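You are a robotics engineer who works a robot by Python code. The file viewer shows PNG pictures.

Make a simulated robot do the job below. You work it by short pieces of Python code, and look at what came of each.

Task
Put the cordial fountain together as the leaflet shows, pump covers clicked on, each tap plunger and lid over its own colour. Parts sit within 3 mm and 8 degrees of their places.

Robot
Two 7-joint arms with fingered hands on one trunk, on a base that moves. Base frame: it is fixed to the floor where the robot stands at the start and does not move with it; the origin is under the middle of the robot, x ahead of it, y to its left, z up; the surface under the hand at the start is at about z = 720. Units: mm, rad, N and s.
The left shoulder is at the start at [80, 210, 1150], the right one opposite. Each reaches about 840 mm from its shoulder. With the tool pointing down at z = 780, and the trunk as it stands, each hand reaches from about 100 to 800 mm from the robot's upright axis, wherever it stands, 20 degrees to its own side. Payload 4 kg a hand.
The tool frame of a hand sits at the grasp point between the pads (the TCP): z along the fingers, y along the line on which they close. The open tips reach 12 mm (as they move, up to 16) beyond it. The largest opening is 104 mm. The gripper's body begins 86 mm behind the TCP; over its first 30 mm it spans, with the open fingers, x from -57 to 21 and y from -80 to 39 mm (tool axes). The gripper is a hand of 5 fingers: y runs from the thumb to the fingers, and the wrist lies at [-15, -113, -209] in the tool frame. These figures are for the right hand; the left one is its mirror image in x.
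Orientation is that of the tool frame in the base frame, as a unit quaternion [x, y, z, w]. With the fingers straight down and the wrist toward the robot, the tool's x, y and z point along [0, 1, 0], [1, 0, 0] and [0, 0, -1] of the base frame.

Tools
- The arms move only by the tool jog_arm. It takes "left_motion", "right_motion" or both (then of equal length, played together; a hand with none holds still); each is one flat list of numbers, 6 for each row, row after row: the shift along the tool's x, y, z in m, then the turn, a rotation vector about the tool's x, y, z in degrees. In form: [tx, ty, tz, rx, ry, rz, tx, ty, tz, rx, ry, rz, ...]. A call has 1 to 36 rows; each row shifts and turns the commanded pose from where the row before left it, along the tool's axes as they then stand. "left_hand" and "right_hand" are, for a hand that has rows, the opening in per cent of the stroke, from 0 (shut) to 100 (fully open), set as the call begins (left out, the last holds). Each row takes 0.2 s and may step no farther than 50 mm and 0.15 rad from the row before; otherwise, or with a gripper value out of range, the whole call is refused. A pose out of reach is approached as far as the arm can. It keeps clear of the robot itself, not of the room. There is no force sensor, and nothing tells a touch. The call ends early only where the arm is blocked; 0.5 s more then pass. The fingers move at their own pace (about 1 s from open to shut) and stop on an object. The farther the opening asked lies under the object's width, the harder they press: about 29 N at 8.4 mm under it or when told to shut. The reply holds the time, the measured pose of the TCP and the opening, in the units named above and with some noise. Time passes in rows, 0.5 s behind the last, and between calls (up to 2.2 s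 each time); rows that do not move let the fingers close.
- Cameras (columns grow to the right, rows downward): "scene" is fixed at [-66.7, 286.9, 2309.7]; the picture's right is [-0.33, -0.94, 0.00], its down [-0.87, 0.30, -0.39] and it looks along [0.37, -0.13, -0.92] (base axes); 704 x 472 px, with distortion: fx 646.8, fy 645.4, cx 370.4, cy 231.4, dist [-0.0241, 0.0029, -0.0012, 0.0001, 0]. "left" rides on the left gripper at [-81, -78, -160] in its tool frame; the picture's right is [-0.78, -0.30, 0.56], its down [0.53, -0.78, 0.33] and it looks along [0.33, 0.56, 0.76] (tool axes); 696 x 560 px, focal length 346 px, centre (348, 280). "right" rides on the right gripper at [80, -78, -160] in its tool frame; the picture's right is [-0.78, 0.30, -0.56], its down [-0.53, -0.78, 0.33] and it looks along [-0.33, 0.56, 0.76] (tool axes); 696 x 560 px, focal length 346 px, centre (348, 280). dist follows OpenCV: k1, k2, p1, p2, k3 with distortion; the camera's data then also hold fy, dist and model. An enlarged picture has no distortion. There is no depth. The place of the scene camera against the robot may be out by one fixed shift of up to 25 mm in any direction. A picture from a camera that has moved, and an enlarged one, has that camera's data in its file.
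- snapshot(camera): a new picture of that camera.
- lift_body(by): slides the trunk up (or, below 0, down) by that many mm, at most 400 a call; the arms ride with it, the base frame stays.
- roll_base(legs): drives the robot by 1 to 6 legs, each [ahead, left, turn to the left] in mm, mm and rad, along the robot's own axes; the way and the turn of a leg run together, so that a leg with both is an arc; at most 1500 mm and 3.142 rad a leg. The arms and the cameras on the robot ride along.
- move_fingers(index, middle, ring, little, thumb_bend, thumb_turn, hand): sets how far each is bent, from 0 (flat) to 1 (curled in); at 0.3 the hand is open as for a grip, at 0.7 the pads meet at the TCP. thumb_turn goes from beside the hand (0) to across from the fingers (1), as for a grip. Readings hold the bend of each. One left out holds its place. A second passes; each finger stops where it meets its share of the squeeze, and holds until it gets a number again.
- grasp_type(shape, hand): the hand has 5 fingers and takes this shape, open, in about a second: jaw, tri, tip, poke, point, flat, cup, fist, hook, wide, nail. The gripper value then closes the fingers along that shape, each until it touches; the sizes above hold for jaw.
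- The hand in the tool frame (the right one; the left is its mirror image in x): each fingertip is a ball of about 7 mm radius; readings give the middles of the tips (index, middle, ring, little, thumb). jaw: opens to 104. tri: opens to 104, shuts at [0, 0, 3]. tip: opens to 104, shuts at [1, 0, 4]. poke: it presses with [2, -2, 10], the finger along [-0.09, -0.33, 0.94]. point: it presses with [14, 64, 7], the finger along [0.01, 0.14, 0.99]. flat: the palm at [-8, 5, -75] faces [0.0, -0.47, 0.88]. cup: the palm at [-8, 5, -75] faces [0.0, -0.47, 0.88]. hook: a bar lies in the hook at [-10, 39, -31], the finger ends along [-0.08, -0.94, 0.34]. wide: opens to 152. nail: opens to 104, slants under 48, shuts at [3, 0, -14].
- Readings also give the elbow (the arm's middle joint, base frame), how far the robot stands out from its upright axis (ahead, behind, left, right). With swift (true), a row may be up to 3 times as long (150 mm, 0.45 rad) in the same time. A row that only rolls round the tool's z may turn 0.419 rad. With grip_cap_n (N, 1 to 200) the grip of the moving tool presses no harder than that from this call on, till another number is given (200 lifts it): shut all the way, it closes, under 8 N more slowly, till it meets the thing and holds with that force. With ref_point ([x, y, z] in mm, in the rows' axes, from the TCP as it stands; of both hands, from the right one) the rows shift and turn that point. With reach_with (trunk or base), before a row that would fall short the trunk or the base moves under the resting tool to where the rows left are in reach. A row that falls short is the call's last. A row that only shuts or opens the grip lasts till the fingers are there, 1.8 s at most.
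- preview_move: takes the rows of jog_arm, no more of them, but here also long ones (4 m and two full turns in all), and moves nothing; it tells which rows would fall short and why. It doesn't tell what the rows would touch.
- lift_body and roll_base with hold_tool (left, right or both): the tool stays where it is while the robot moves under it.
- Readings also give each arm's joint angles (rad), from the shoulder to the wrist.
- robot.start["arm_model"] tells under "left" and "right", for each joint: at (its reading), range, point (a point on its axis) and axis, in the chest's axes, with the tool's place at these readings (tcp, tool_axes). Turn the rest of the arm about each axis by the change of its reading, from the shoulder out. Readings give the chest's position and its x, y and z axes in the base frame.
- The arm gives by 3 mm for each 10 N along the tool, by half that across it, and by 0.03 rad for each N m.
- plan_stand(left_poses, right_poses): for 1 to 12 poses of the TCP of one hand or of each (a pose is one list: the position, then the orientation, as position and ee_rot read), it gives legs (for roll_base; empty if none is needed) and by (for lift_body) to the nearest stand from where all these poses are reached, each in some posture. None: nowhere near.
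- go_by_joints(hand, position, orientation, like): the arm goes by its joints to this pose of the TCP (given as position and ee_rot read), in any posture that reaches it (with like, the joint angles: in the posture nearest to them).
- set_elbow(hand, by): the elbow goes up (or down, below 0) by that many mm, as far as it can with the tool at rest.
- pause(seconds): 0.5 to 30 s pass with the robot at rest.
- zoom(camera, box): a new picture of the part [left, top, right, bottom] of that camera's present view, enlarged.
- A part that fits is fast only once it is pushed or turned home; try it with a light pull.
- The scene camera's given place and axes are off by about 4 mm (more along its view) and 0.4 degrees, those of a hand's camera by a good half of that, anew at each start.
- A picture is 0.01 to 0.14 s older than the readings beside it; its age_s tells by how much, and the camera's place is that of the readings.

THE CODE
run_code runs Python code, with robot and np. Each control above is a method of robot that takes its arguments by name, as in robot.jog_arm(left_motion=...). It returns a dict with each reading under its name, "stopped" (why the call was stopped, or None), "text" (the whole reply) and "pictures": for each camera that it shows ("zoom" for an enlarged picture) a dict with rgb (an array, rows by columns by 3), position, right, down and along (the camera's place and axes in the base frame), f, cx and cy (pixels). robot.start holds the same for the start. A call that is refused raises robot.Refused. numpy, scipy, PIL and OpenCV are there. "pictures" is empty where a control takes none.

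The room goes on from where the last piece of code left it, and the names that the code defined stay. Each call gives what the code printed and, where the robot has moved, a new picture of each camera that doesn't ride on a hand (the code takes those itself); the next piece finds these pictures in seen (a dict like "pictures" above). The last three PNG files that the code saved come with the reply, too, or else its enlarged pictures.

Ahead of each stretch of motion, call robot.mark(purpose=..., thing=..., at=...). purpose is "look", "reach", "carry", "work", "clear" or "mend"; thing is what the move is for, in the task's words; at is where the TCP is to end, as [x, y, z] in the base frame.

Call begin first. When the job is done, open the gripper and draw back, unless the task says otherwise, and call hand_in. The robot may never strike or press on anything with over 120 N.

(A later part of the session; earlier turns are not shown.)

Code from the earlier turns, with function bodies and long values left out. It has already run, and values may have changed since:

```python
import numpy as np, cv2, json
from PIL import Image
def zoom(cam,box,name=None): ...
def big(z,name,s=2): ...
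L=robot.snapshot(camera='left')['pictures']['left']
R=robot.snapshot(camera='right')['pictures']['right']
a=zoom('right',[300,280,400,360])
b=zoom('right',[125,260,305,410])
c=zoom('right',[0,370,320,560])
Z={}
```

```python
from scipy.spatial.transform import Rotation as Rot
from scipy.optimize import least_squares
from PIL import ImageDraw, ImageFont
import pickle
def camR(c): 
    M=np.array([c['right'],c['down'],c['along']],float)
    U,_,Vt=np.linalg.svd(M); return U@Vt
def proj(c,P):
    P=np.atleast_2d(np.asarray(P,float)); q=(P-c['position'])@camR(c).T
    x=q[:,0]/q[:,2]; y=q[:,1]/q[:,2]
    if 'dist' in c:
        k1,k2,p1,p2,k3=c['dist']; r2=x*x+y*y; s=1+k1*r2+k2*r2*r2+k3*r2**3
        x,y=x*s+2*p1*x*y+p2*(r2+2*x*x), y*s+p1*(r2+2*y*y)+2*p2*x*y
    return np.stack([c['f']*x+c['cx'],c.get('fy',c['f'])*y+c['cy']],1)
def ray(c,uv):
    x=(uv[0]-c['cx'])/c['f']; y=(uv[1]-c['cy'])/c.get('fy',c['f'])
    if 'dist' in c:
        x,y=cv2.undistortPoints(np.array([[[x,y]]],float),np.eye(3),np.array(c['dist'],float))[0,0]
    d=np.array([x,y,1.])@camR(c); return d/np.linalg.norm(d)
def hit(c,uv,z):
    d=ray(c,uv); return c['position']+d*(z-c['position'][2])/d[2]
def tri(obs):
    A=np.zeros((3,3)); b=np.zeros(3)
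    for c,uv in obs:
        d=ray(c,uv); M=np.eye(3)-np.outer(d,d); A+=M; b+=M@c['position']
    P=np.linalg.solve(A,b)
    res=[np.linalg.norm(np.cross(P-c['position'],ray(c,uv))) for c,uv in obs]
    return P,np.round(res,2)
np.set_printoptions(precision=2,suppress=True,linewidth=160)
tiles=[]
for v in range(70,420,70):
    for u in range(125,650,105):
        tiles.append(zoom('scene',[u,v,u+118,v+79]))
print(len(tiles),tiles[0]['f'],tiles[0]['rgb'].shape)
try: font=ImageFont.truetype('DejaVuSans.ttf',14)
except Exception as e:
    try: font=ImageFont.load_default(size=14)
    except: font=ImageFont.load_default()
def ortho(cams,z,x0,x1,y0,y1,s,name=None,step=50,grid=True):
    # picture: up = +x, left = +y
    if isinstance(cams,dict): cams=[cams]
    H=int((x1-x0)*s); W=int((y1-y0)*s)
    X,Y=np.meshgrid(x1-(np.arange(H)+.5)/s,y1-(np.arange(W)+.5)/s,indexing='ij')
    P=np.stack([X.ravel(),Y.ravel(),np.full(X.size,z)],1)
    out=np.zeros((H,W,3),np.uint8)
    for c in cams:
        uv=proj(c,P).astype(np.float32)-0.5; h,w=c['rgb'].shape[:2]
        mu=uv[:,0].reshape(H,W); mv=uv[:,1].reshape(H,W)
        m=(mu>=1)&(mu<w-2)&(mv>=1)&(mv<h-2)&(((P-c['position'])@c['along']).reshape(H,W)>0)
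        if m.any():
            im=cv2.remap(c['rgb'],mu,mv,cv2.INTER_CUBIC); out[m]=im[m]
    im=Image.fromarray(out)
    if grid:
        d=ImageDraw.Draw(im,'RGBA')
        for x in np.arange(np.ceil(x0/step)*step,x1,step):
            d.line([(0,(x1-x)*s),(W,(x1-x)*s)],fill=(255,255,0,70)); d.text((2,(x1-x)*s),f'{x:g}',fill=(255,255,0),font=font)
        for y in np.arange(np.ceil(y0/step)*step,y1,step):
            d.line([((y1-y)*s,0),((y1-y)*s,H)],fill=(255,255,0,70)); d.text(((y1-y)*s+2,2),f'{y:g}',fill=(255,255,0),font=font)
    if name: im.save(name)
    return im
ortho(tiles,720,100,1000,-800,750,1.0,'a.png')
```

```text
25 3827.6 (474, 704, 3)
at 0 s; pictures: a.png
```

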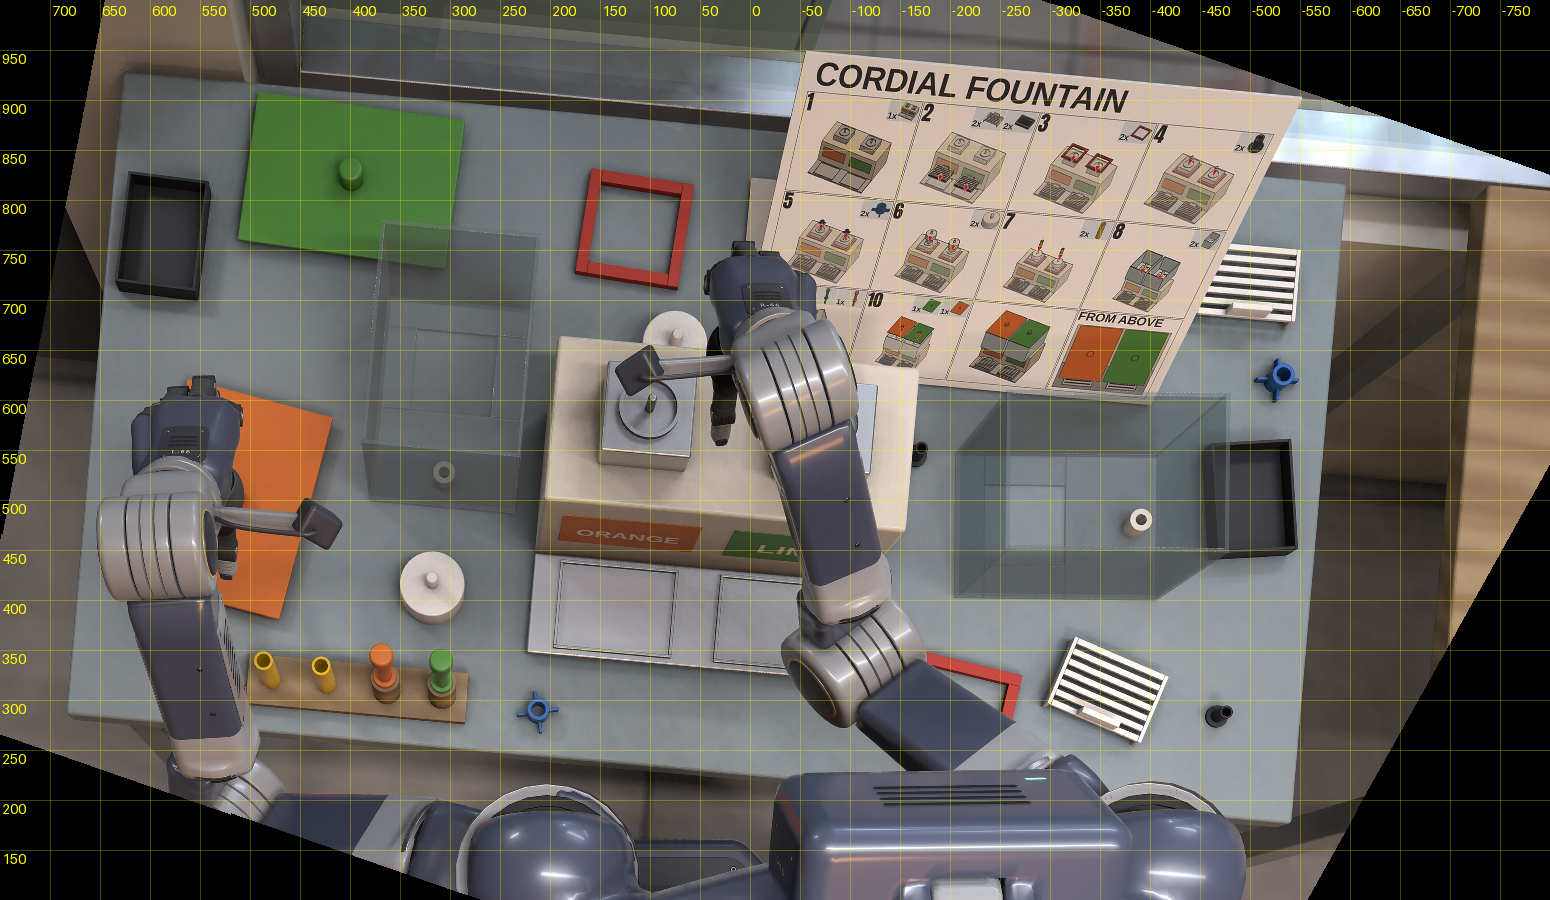

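```python
def tileset(cam,n=3,box=(0,0,696,560),ov=4):
    out=[]; l,t,r,b=box; w=(r-l)/n; h=(b-t)/n
    for j in range(n):
        for i in range(n):
            out.append(zoom(cam,[max(0,l+i*w-ov),max(0,t+j*h-ov),min(696,l+(i+1)*w+ov),min(560,t+(j+1)*h+ov)]))
    return out
L0=tileset('left',4); R0=tileset('right',4)
S0=tiles
ortho(L0,720,230,950,-100,700,1.7,'a.png')
ortho(R0,720,230,950,-100,700,1.7,'b.png')
ortho(S0,720,230,950,-100,700,1.7,'c.png')
```

```text
at 0 s; pictures: a.png, b.png, c.png
```

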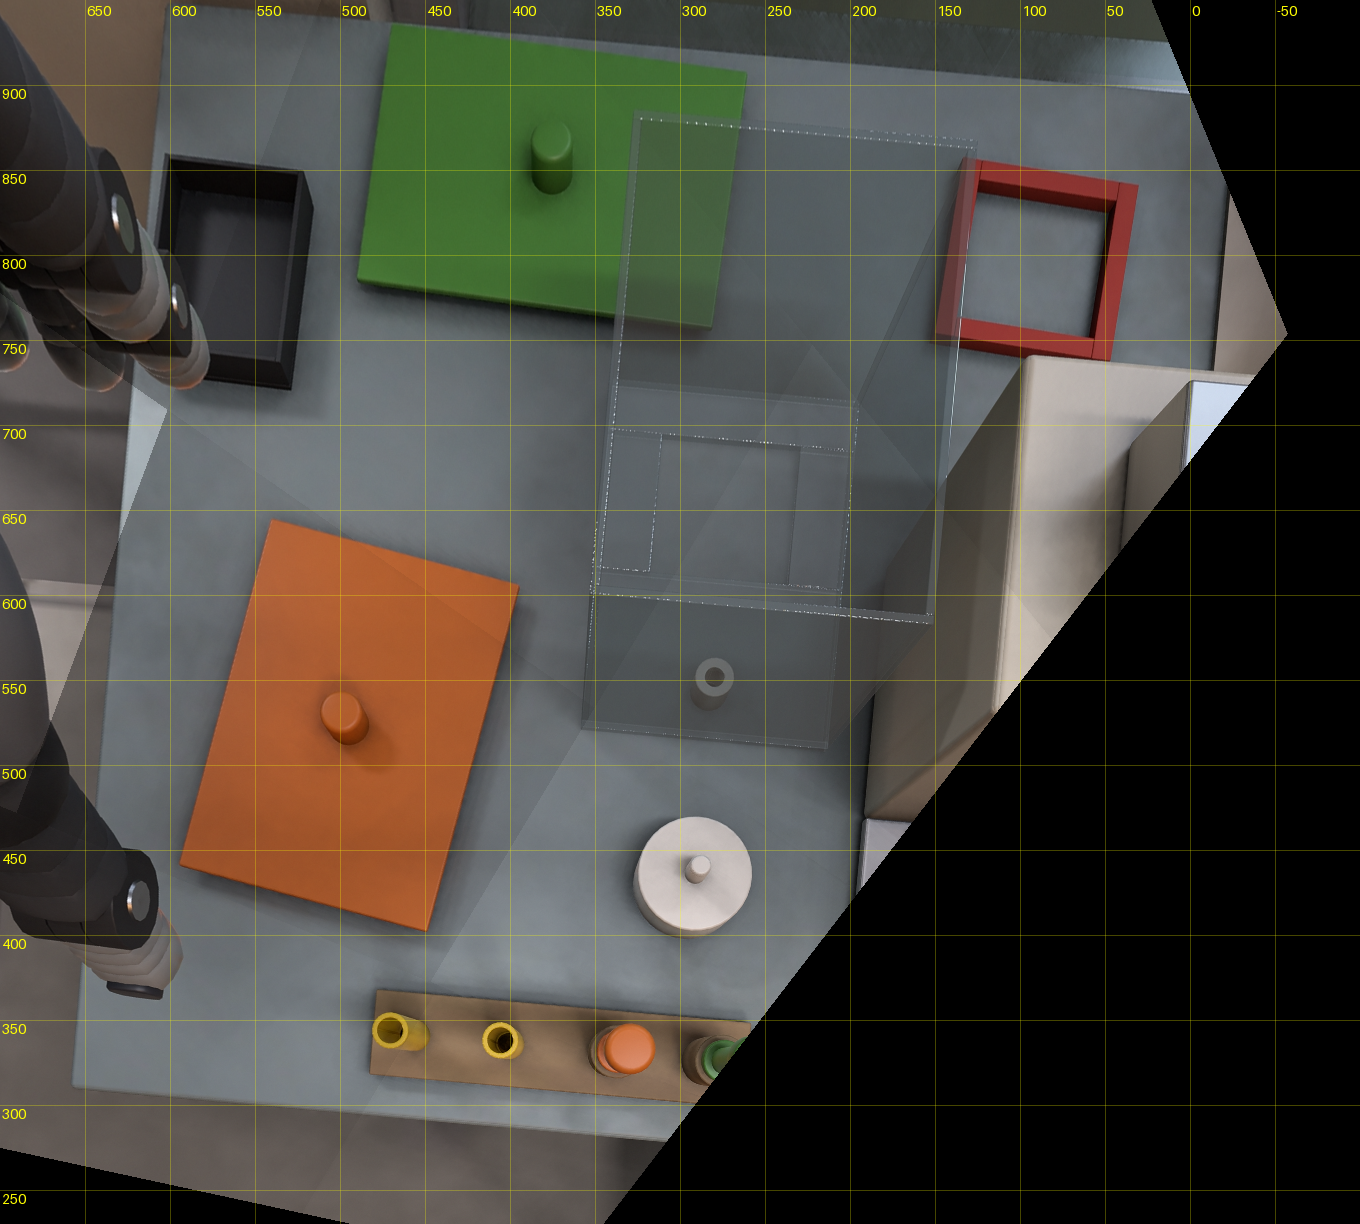

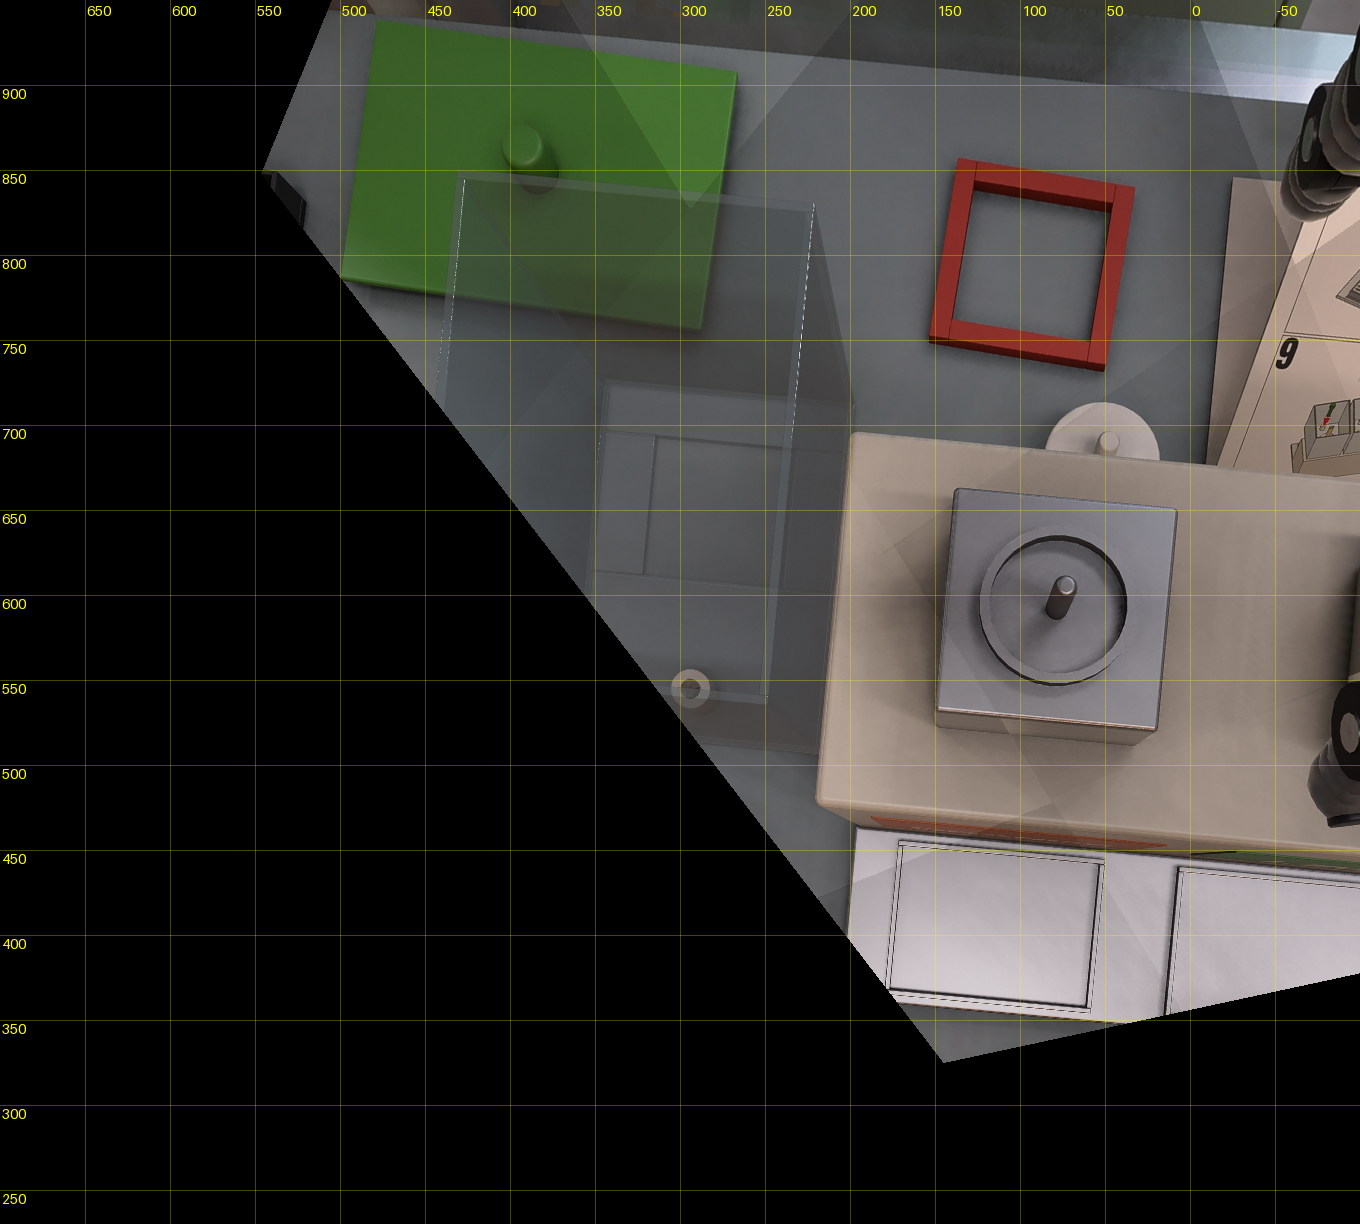

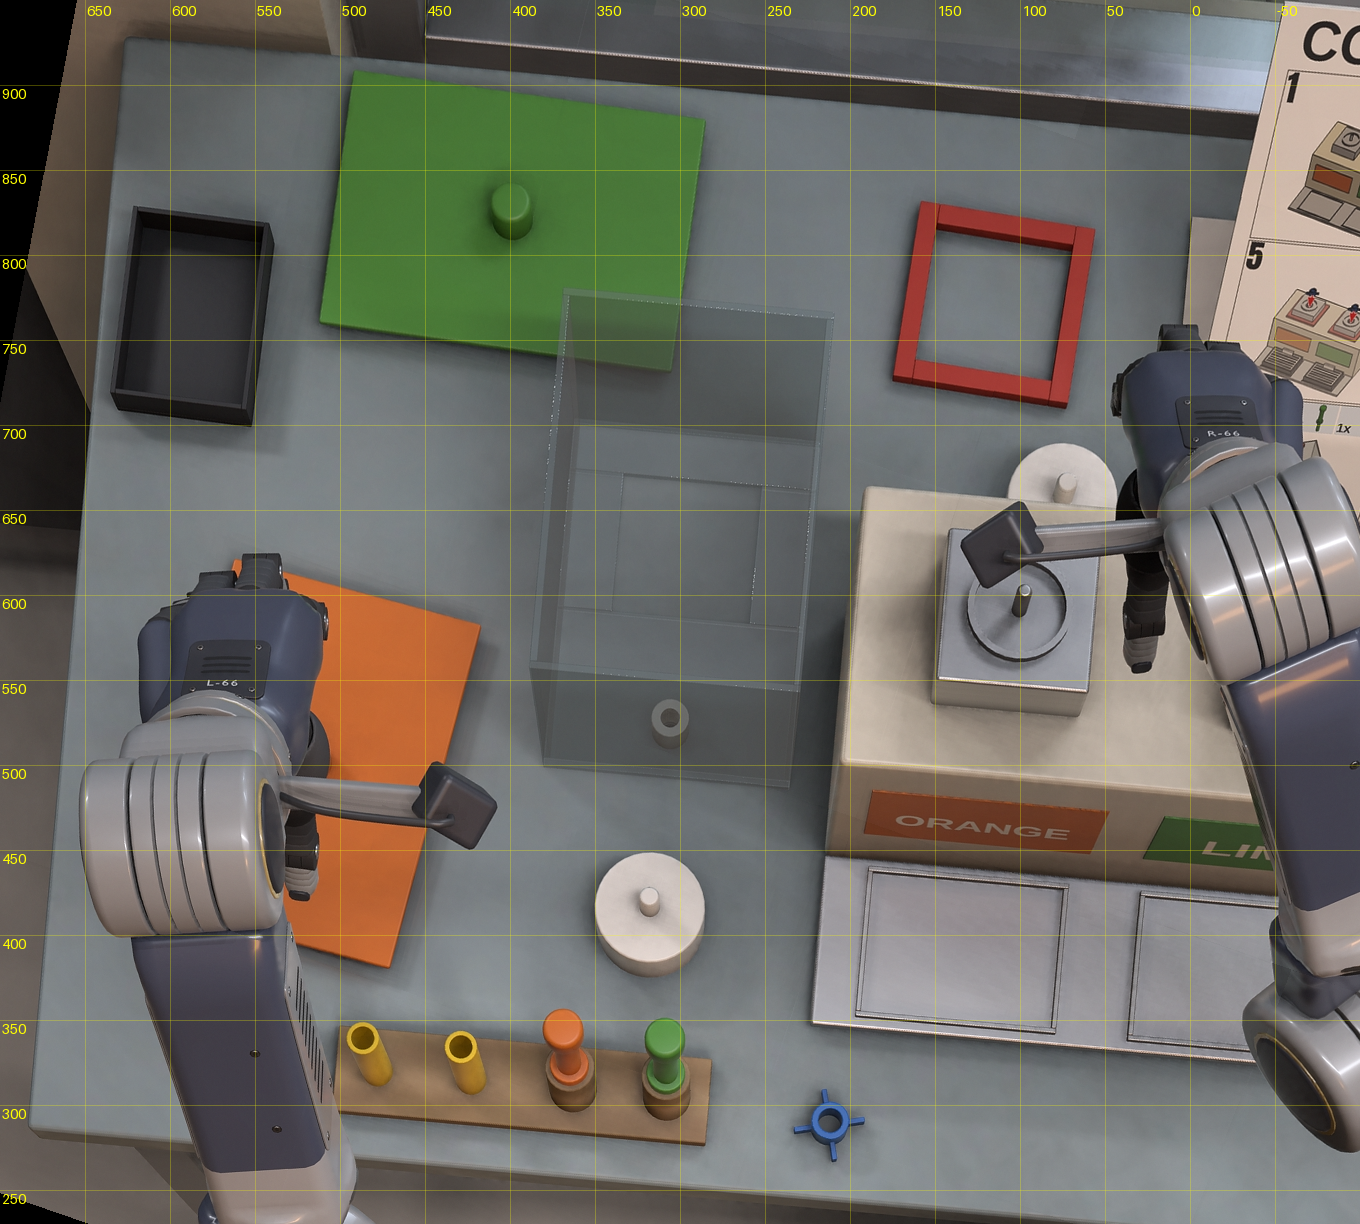

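```python
def o2w(u,v,x1=950,y1=700,s=1.7,z=720): return np.array([x1-v/s,y1-u/s,z])
C={'L':L0[0]['position'],'R':R0[0]['position'],'S':S0[0]['position']}
pts={
'gl_fl':dict(L=(391,23),R=(376,19),S=(354,71)),
'gl_fr':dict(L=(746,72),R=(737,72),S=(705,121)),
'gl_nl':dict(L=(358,279),R=(341,276),S=(320,321)),
'gl_nr':dict(L=(712,325),R=(702,327),S=(671,370)),
'gs_fl':dict(L=(963,157),R=(958,158),S=(921,202)),
'gs_fr':dict(L=(1138,185),R=(1135,187),S=(1095,228)),
'gs_nlb':dict(L=(935,342),R=(929,342),S=(893,381)),
'bh_fl':dict(L=(661,435),R=(656,436),S=(624,474)),
'bh_nl':dict(L=(649,571),R=(644,574),S=(613,611)),
'spout':dict(L=(714,677),R=(690,689),S=(670,717)),
'bt_fl':dict(L=(634,111),R=(458,172),S=(564,288)),
'bt_fr':dict(L=(977,141),R=(814,203),S=(834,313)),
'bt_nr':dict(L=(932,623),R=(767,703),S=(799,691)),
'bt_nl':dict(L=(590,593),S=(530,667)),
'bb_nl':dict(L=(582,729),S=(544,767)),
'bb_nr':dict(L=(827,748),S=(790,787)),
'base_fl':dict(L=(1028,356),R=(851,433),S=(865,487)),
'base_nl':dict(R=(817,802),S=(841,762)),
'plate_fl':dict(L=(864,819),R=(857,828),S=(826,857)),
'pinL':dict(R=(1066,585),S=(1025,590)),
'tab_nl':dict(L=(73,1086),S=(29,1127)),
'ol_fr':dict(L=(518,585),S=(480,625)),
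'ol_nr':dict(L=(426,931),S=(390,967)),
'cov1':dict(L=(701,866),S=(649,898)),
'cov1top':dict(L=(695,873),S=(650,907)),
'cov2':dict(R=(1109,442),S=(1067,483)),
'tube1':dict(L=(390,1030),S=(362,1038)),
'tube2':dict(L=(500,1040),S=(461,1047)),
'plO':dict(L=(630,1049),S=(563,1027)),
'rec_fl':dict(R=(899,841),S=(868,868)),
'rec_fr':dict(R=(1105,859),S=(1069,886)),
'rec_nr':dict(R=(1089,1013),S=(1056,1033)),
'seat_fl':dict(R=(955,488),S=(948,529),L=(1191,381)),
'seat_nl':dict(R=(936,709),S=(933,676)),
'seat_nr':dict(R=(1158,730),S=(1088,692)),
'glknob':dict(L=(551,141),R=(521,143),S=(511,202)),
'tray_fl':dict(L=(165,154),S=(133,206)),
'tray_fr':dict(L=(304,170),S=(269,223)),
}
names=list(pts)
def unit(v): v=np.asarray(v,float); return v/np.linalg.norm(v)
D={n:{k:unit(o2w(*uv)-C[k]) for k,uv in pts[n].items()} for n in names}
def tri_d(os):
    A=np.zeros((3,3)); b=np.zeros(3)
    for c,d in os:
        M=np.eye(3)-np.outer(d,d); A+=M; b+=M@c
    return np.linalg.solve(A,b)
def solve(p,ret=False):
    cs={k:C[k]+p[6*i:6*i+3] for i,k in enumerate('SLR')}; Rs={k:Rot.from_rotvec(np.radians(p[6*i+3:6*i+6])) for i,k in enumerate('SLR')}
    res=[];out={}
    for n in names:
        os=[(cs[k],Rs[k].apply(d)) for k,d in D[n].items()]
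        P=tri_d(os); rr=[np.cross(P-c,d) for c,d in os]; out[n]=(P,[np.linalg.norm(r) for r in rr])
        res+=list(np.concatenate(rr)/0.5)
    res+=list(p[0:3]/14)+list(p[3:6]/0.25)+list(p[6:9]/1.5)+list(p[9:12]/0.15)+list(p[12:15]/1.5)+list(p[15:18]/0.15)
    return out if ret else np.array(res)
s=least_squares(solve,np.zeros(18),loss='soft_l1'); print(s.x.reshape(3,6))
for n,(P,r) in solve(s.x,True).items(): print(n,P.round(1),np.round(r,1))
BA0=s.x
```

```text
[[ 13.53 -11.97  -7.86  -0.26  -0.35  -0.21]
 [ -1.33  -0.34   3.51   0.09   0.05  -0.1 ]
 [  1.09   0.46  -2.61  -0.11  -0.01   0.11]]
gl_fl [921.4 467.1 734.4] [0.1 0.1 0.1]
gl_fr [892.6 262.9 734. ] [0.4 0.3 0.2]
gl_nl [776.1 487.2 733.2] [0.6 0.4 0.2]
gl_nr [747.8 282.8 733.3] [0.3 0.4 0.6]
gs_fl [846.5 137.  731.2] [0.1 0.1 0. ]
gs_fr [831.5  35.3 729.9] [0.2 0.2 0.3]
gs_nlb [741.6 153.3 730.1] [1.  0.2 0.7]
bh_fl [690.1 311.1 725.8] [0.3 0.2 0.2]
bh_nl [610.3 318.  725.5] [0.7 0.2 0.5]
spout [539.1 284.4 747.6] [0.1 0.1 0.2]
bt_fl [720.2 339.3 871.4] [0.2 0.5 0.4]
bt_fr [707.1 196.1 871.7] [0.2 0.2 0.3]
bt_nr [506.4 215.  870.6] [0.1 0.2 0.3]
bt_nl [519.3 358.  870.7] [0.2 0.2]
bb_nl [516.5 358.  731.1] [0.1 0.1]
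bb_nr [506.6 214.6 726.1] [0.2 0.2]
base_fl [609.9 180.2 880.9] [0.2 0.1 0.2]
base_nl [466.  193.5 877.2] [0.2 0.2]
plate_fl [463.8 194.1 730.3] [0.5 0.5 0.3]
pinL [533.5 102.8 931.4] [0.3 0.3]
tab_nl [310.1 660.9 718.5] [0.4 0.4]
ol_fr [598.5 394.8 733.5] [0. 0.]
ol_nr [398.7 447.6 736.3] [0.2 0.2]
cov1 [426.6 296.4 774.8] [0.3 0.3]
cov1top [427.7 296.2 753.9] [0.1 0.1]
cov2 [660.8  59.  776.5] [0.1 0.1]
tube1 [339.2 455.2 805.6] [0.2 0.2]
tube2 [334.1 400.6 805.8] [0. 0.]
plO [328.4 341.3 868. ] [0.2 0.2]
rec_fl [455.8 169.7 735.4] [0.1 0.1]
rec_fr [445.8  52.6 733.1] [0.1 0.1]
rec_nr [358.9  61.7 737.6] [0.5 0.5]
seat_fl [571.7 139.9 916.7] [0.5 0.3 0.3]
seat_nl [496.3 147.1 913.9] [1. 1.]
seat_nr [488.9  67.9 912.5] [0. 0.]
glknob [834.4 375.  752.9] [0.5 0.6 0.3]
tray_fl [838.4 594.  742.2] [0. 0.]
tray_fr [827.8 515.1 743.4] [0.2 0.2]
at 0 s; pictures: none, as the robot has not moved
```

```python
SCOR=dict(t=BA0[0:3].copy(),r=BA0[3:6].copy())
def corr(c,t,r):
    c=dict(c); Rm=Rot.from_rotvec(np.radians(r))
    c['position']=c['position']+t
    for k in('right','down','along'): c[k]=Rm.apply(c[k])
    return c
def sfix(c): return corr(c,SCOR['t'],SCOR['r'])
SC=robot.start['pictures']['scene']
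def szoom(P,w=60,name=None,s=2):
    uv=proj(sfix(SC),P)[0]; h=w*474/704
    z=sfix(zoom('scene',[uv[0]-w/2,uv[1]-h/2,uv[0]+w/2,uv[1]+h/2]))
    if name: big(z,name,s)
    return z
g1=szoom([330,-380,735],70,'a.png'); g2=szoom([735,-520,735],70,'b.png'); t2=szoom([520,-525,735],80,'c.png')
print(g1['f'],g2['f'],t2['f'])
```

```text
6464.9 6464.9 5642.8
at 0 s; pictures: a.png, b.png, c.png
```

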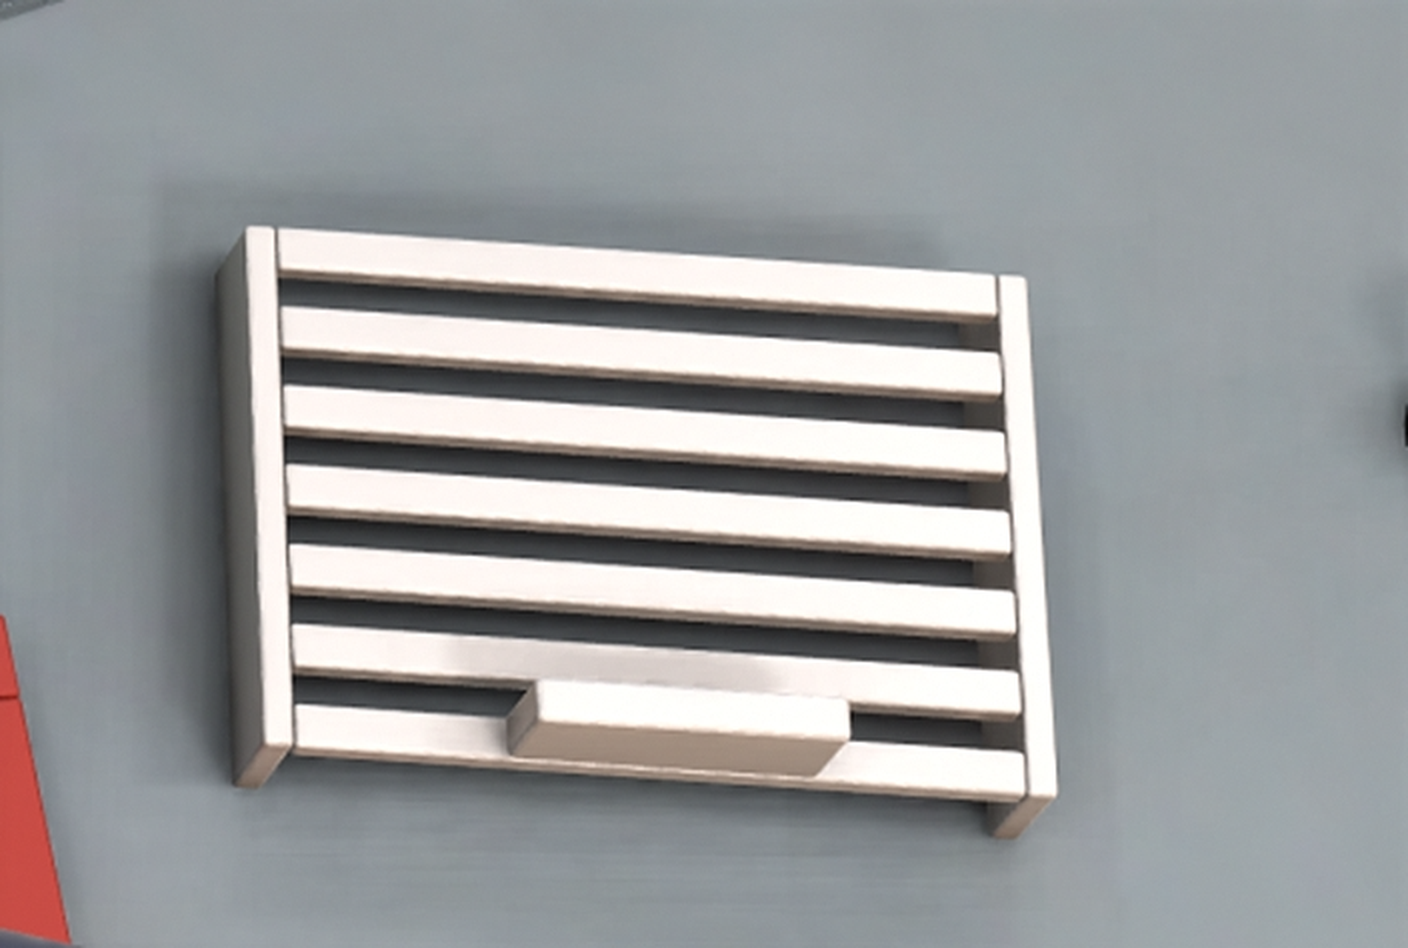

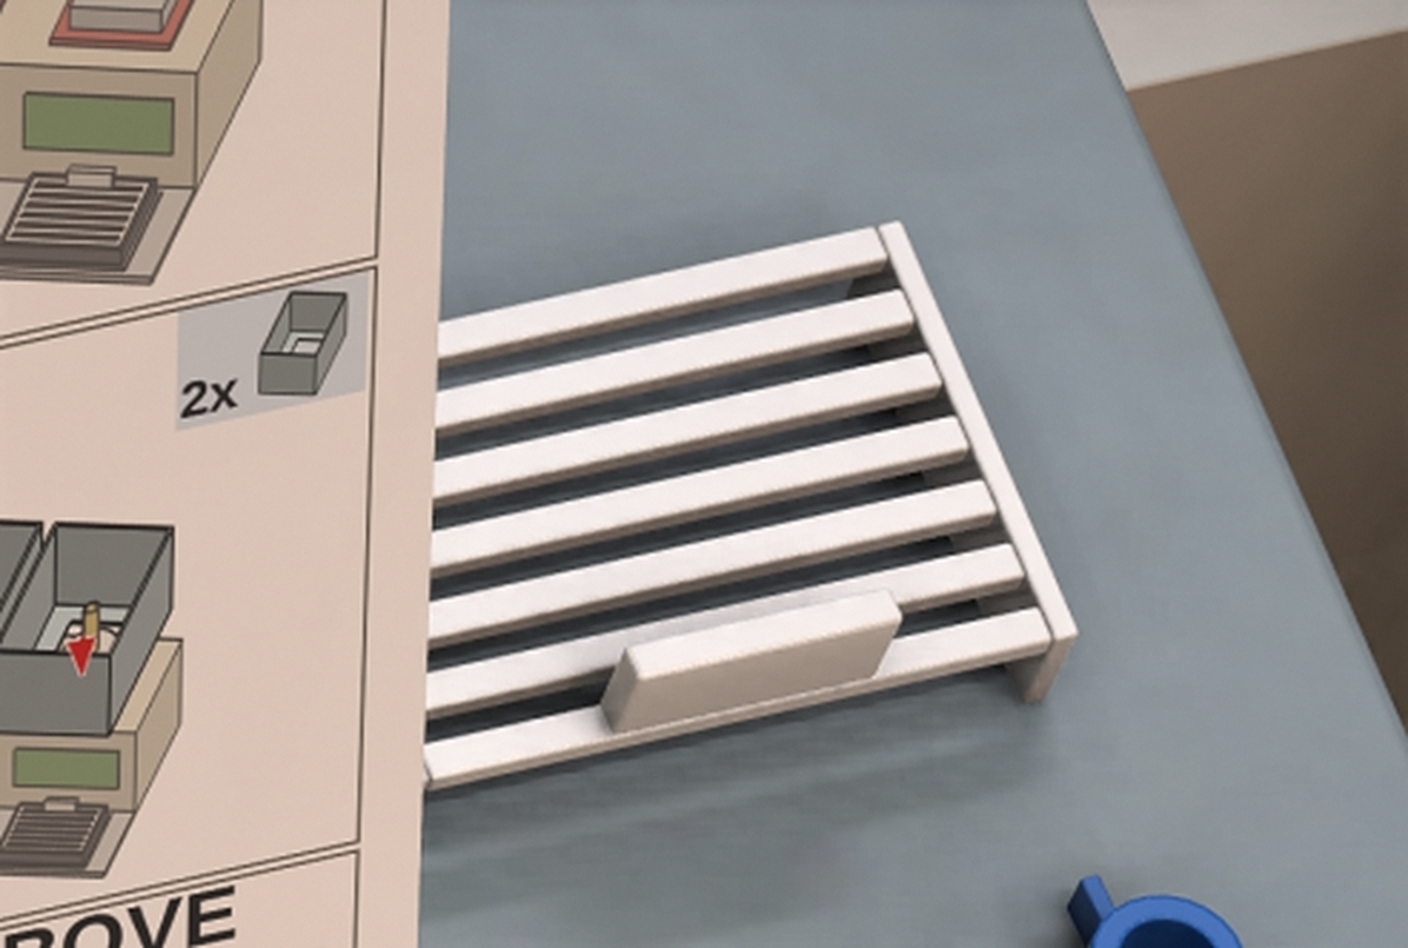

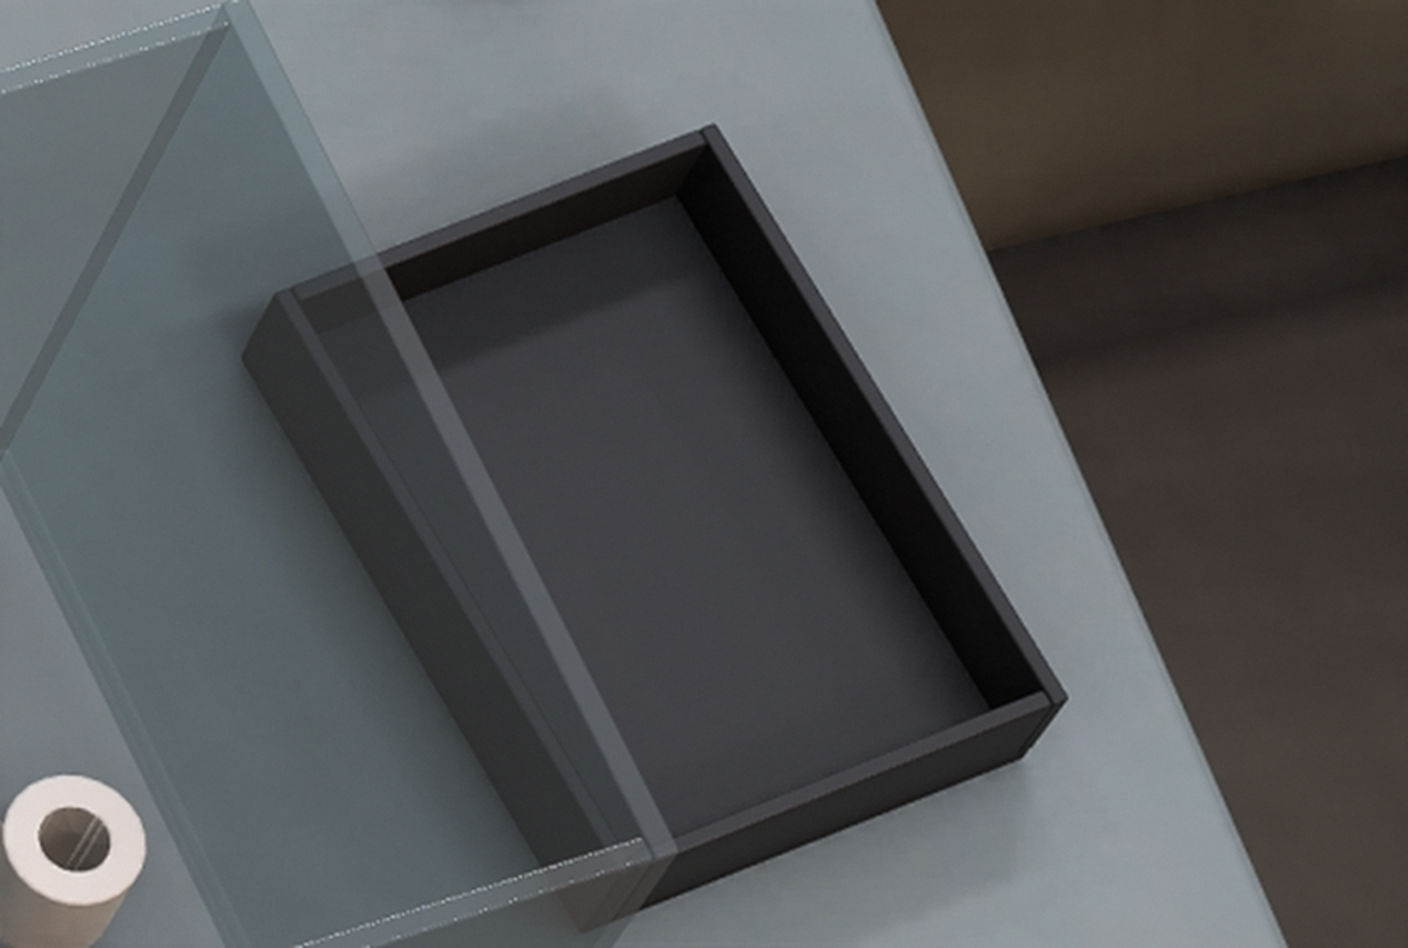

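```python
TZ=721.0
def H2(c,u,v,z): return hit(c,(u/2,v/2),z)
def vert(c,bot,top,zb):
    Pb=H2(c,*bot,zb); d=ray(c,(top[0]/2,top[1]/2)); o=c['position']
    t=np.dot(Pb[:2]-o[:2],d[:2])/np.dot(d[:2],d[:2]); Pt=o+t*d
    return Pb,Pt
print('grille1',vert(g1,(234,785),(264,746),TZ),vert(g1,(1022,837),(1058,796),TZ))
h=vert(g1,(1022,837),(1058,796),TZ)[1][2]
G=[H2(g1,*p,h) for p in[(246,226),(1027,277),(1058,796),(264,746)]]
print(np.array(G),[np.linalg.norm(G[i]-G[(i+1)%4]) for i in range(4)])
print('tab',vert(g1,(817,778),(851,738),h),vert(g1,(509,755),(538,719),h))
print('tray2',vert(t2,(1022,757),(1068,698),TZ),vert(t2,(241,357),(278,292),TZ))
h2=vert(t2,(1022,757),(1068,698),TZ)[1][2]
T=[H2(t2,*p,h2) for p in[(278,292),(714,123),(1068,698)]]
print(np.array(T),[np.linalg.norm(T[i]-T[(i+1)]) for i in range(2)])
s1=szoom([305,-488,730],30); s2=szoom([565,-190,730],30); i1=szoom([310,190,730],30); i2=szoom([643,-550,730],30)
def grid(zs,name,nc=2,s=1):
    w=max(z['rgb'].shape[1] for z in zs);h=max(z['rgb'].shape[0] for z in zs); nr=(len(zs)+nc-1)//nc
    im=Image.new('RGB',(w*nc,h*nr))
    for i,z in enumerate(zs): im.paste(Image.fromarray(z['rgb']),((i%nc)*w,(i//nc)*h))
    if s!=1: im=im.resize((int(im.width*s),int(im.height*s)),Image.LANCZOS)
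    im.save(name)
grid([s1,s2,i1,i2],'a.png')
rk=szoom([330,370,770],110,'b.png')
cv1=szoom([427,296,745],50); t1=szoom([783,560,735],80); gk=szoom([790,95,725],80); gk2=szoom([335,-240,725],80)
grid([cv1,t1,gk,gk2],'c.png')
```

```text
grille1 (array([ 313.62, -309.9 ,  721.  ]), array([ 313.5 , -309.97,  736.64])) (array([ 273.61, -402.61,  721.  ]), array([ 273.73, -402.55,  737.03]))
[[ 378.98 -338.16  737.03]
 [ 338.96 -430.77  737.03]
 [ 273.73 -402.55  737.03]
 [ 313.41 -309.83  737.03]] [np.float64(100.88687550167471), np.float64(71.06977043018821), np.float64(100.85551154234147), np.float64(71.42928454282361)]
tab (array([ 286.1 , -374.6 ,  737.03]), array([ 286.13, -374.59,  752.56])) (array([ 301.94, -338.84,  737.03]), array([ 301.88, -338.88,  751.14]))
tray2 (array([ 464.14, -556.31,  721.  ]), array([ 463.89, -556.47,  742.25])) (array([ 567.95, -472.16,  721.  ]), array([ 567.82, -472.27,  742.87]))
[[ 568.07 -472.57  742.25]
 [ 572.59 -550.48  742.25]
 [ 463.89 -556.47  742.25]] [np.float64(78.04215485154937), np.float64(108.87040318140043)]
at 0 s; pictures: a.png, b.png, c.png
```

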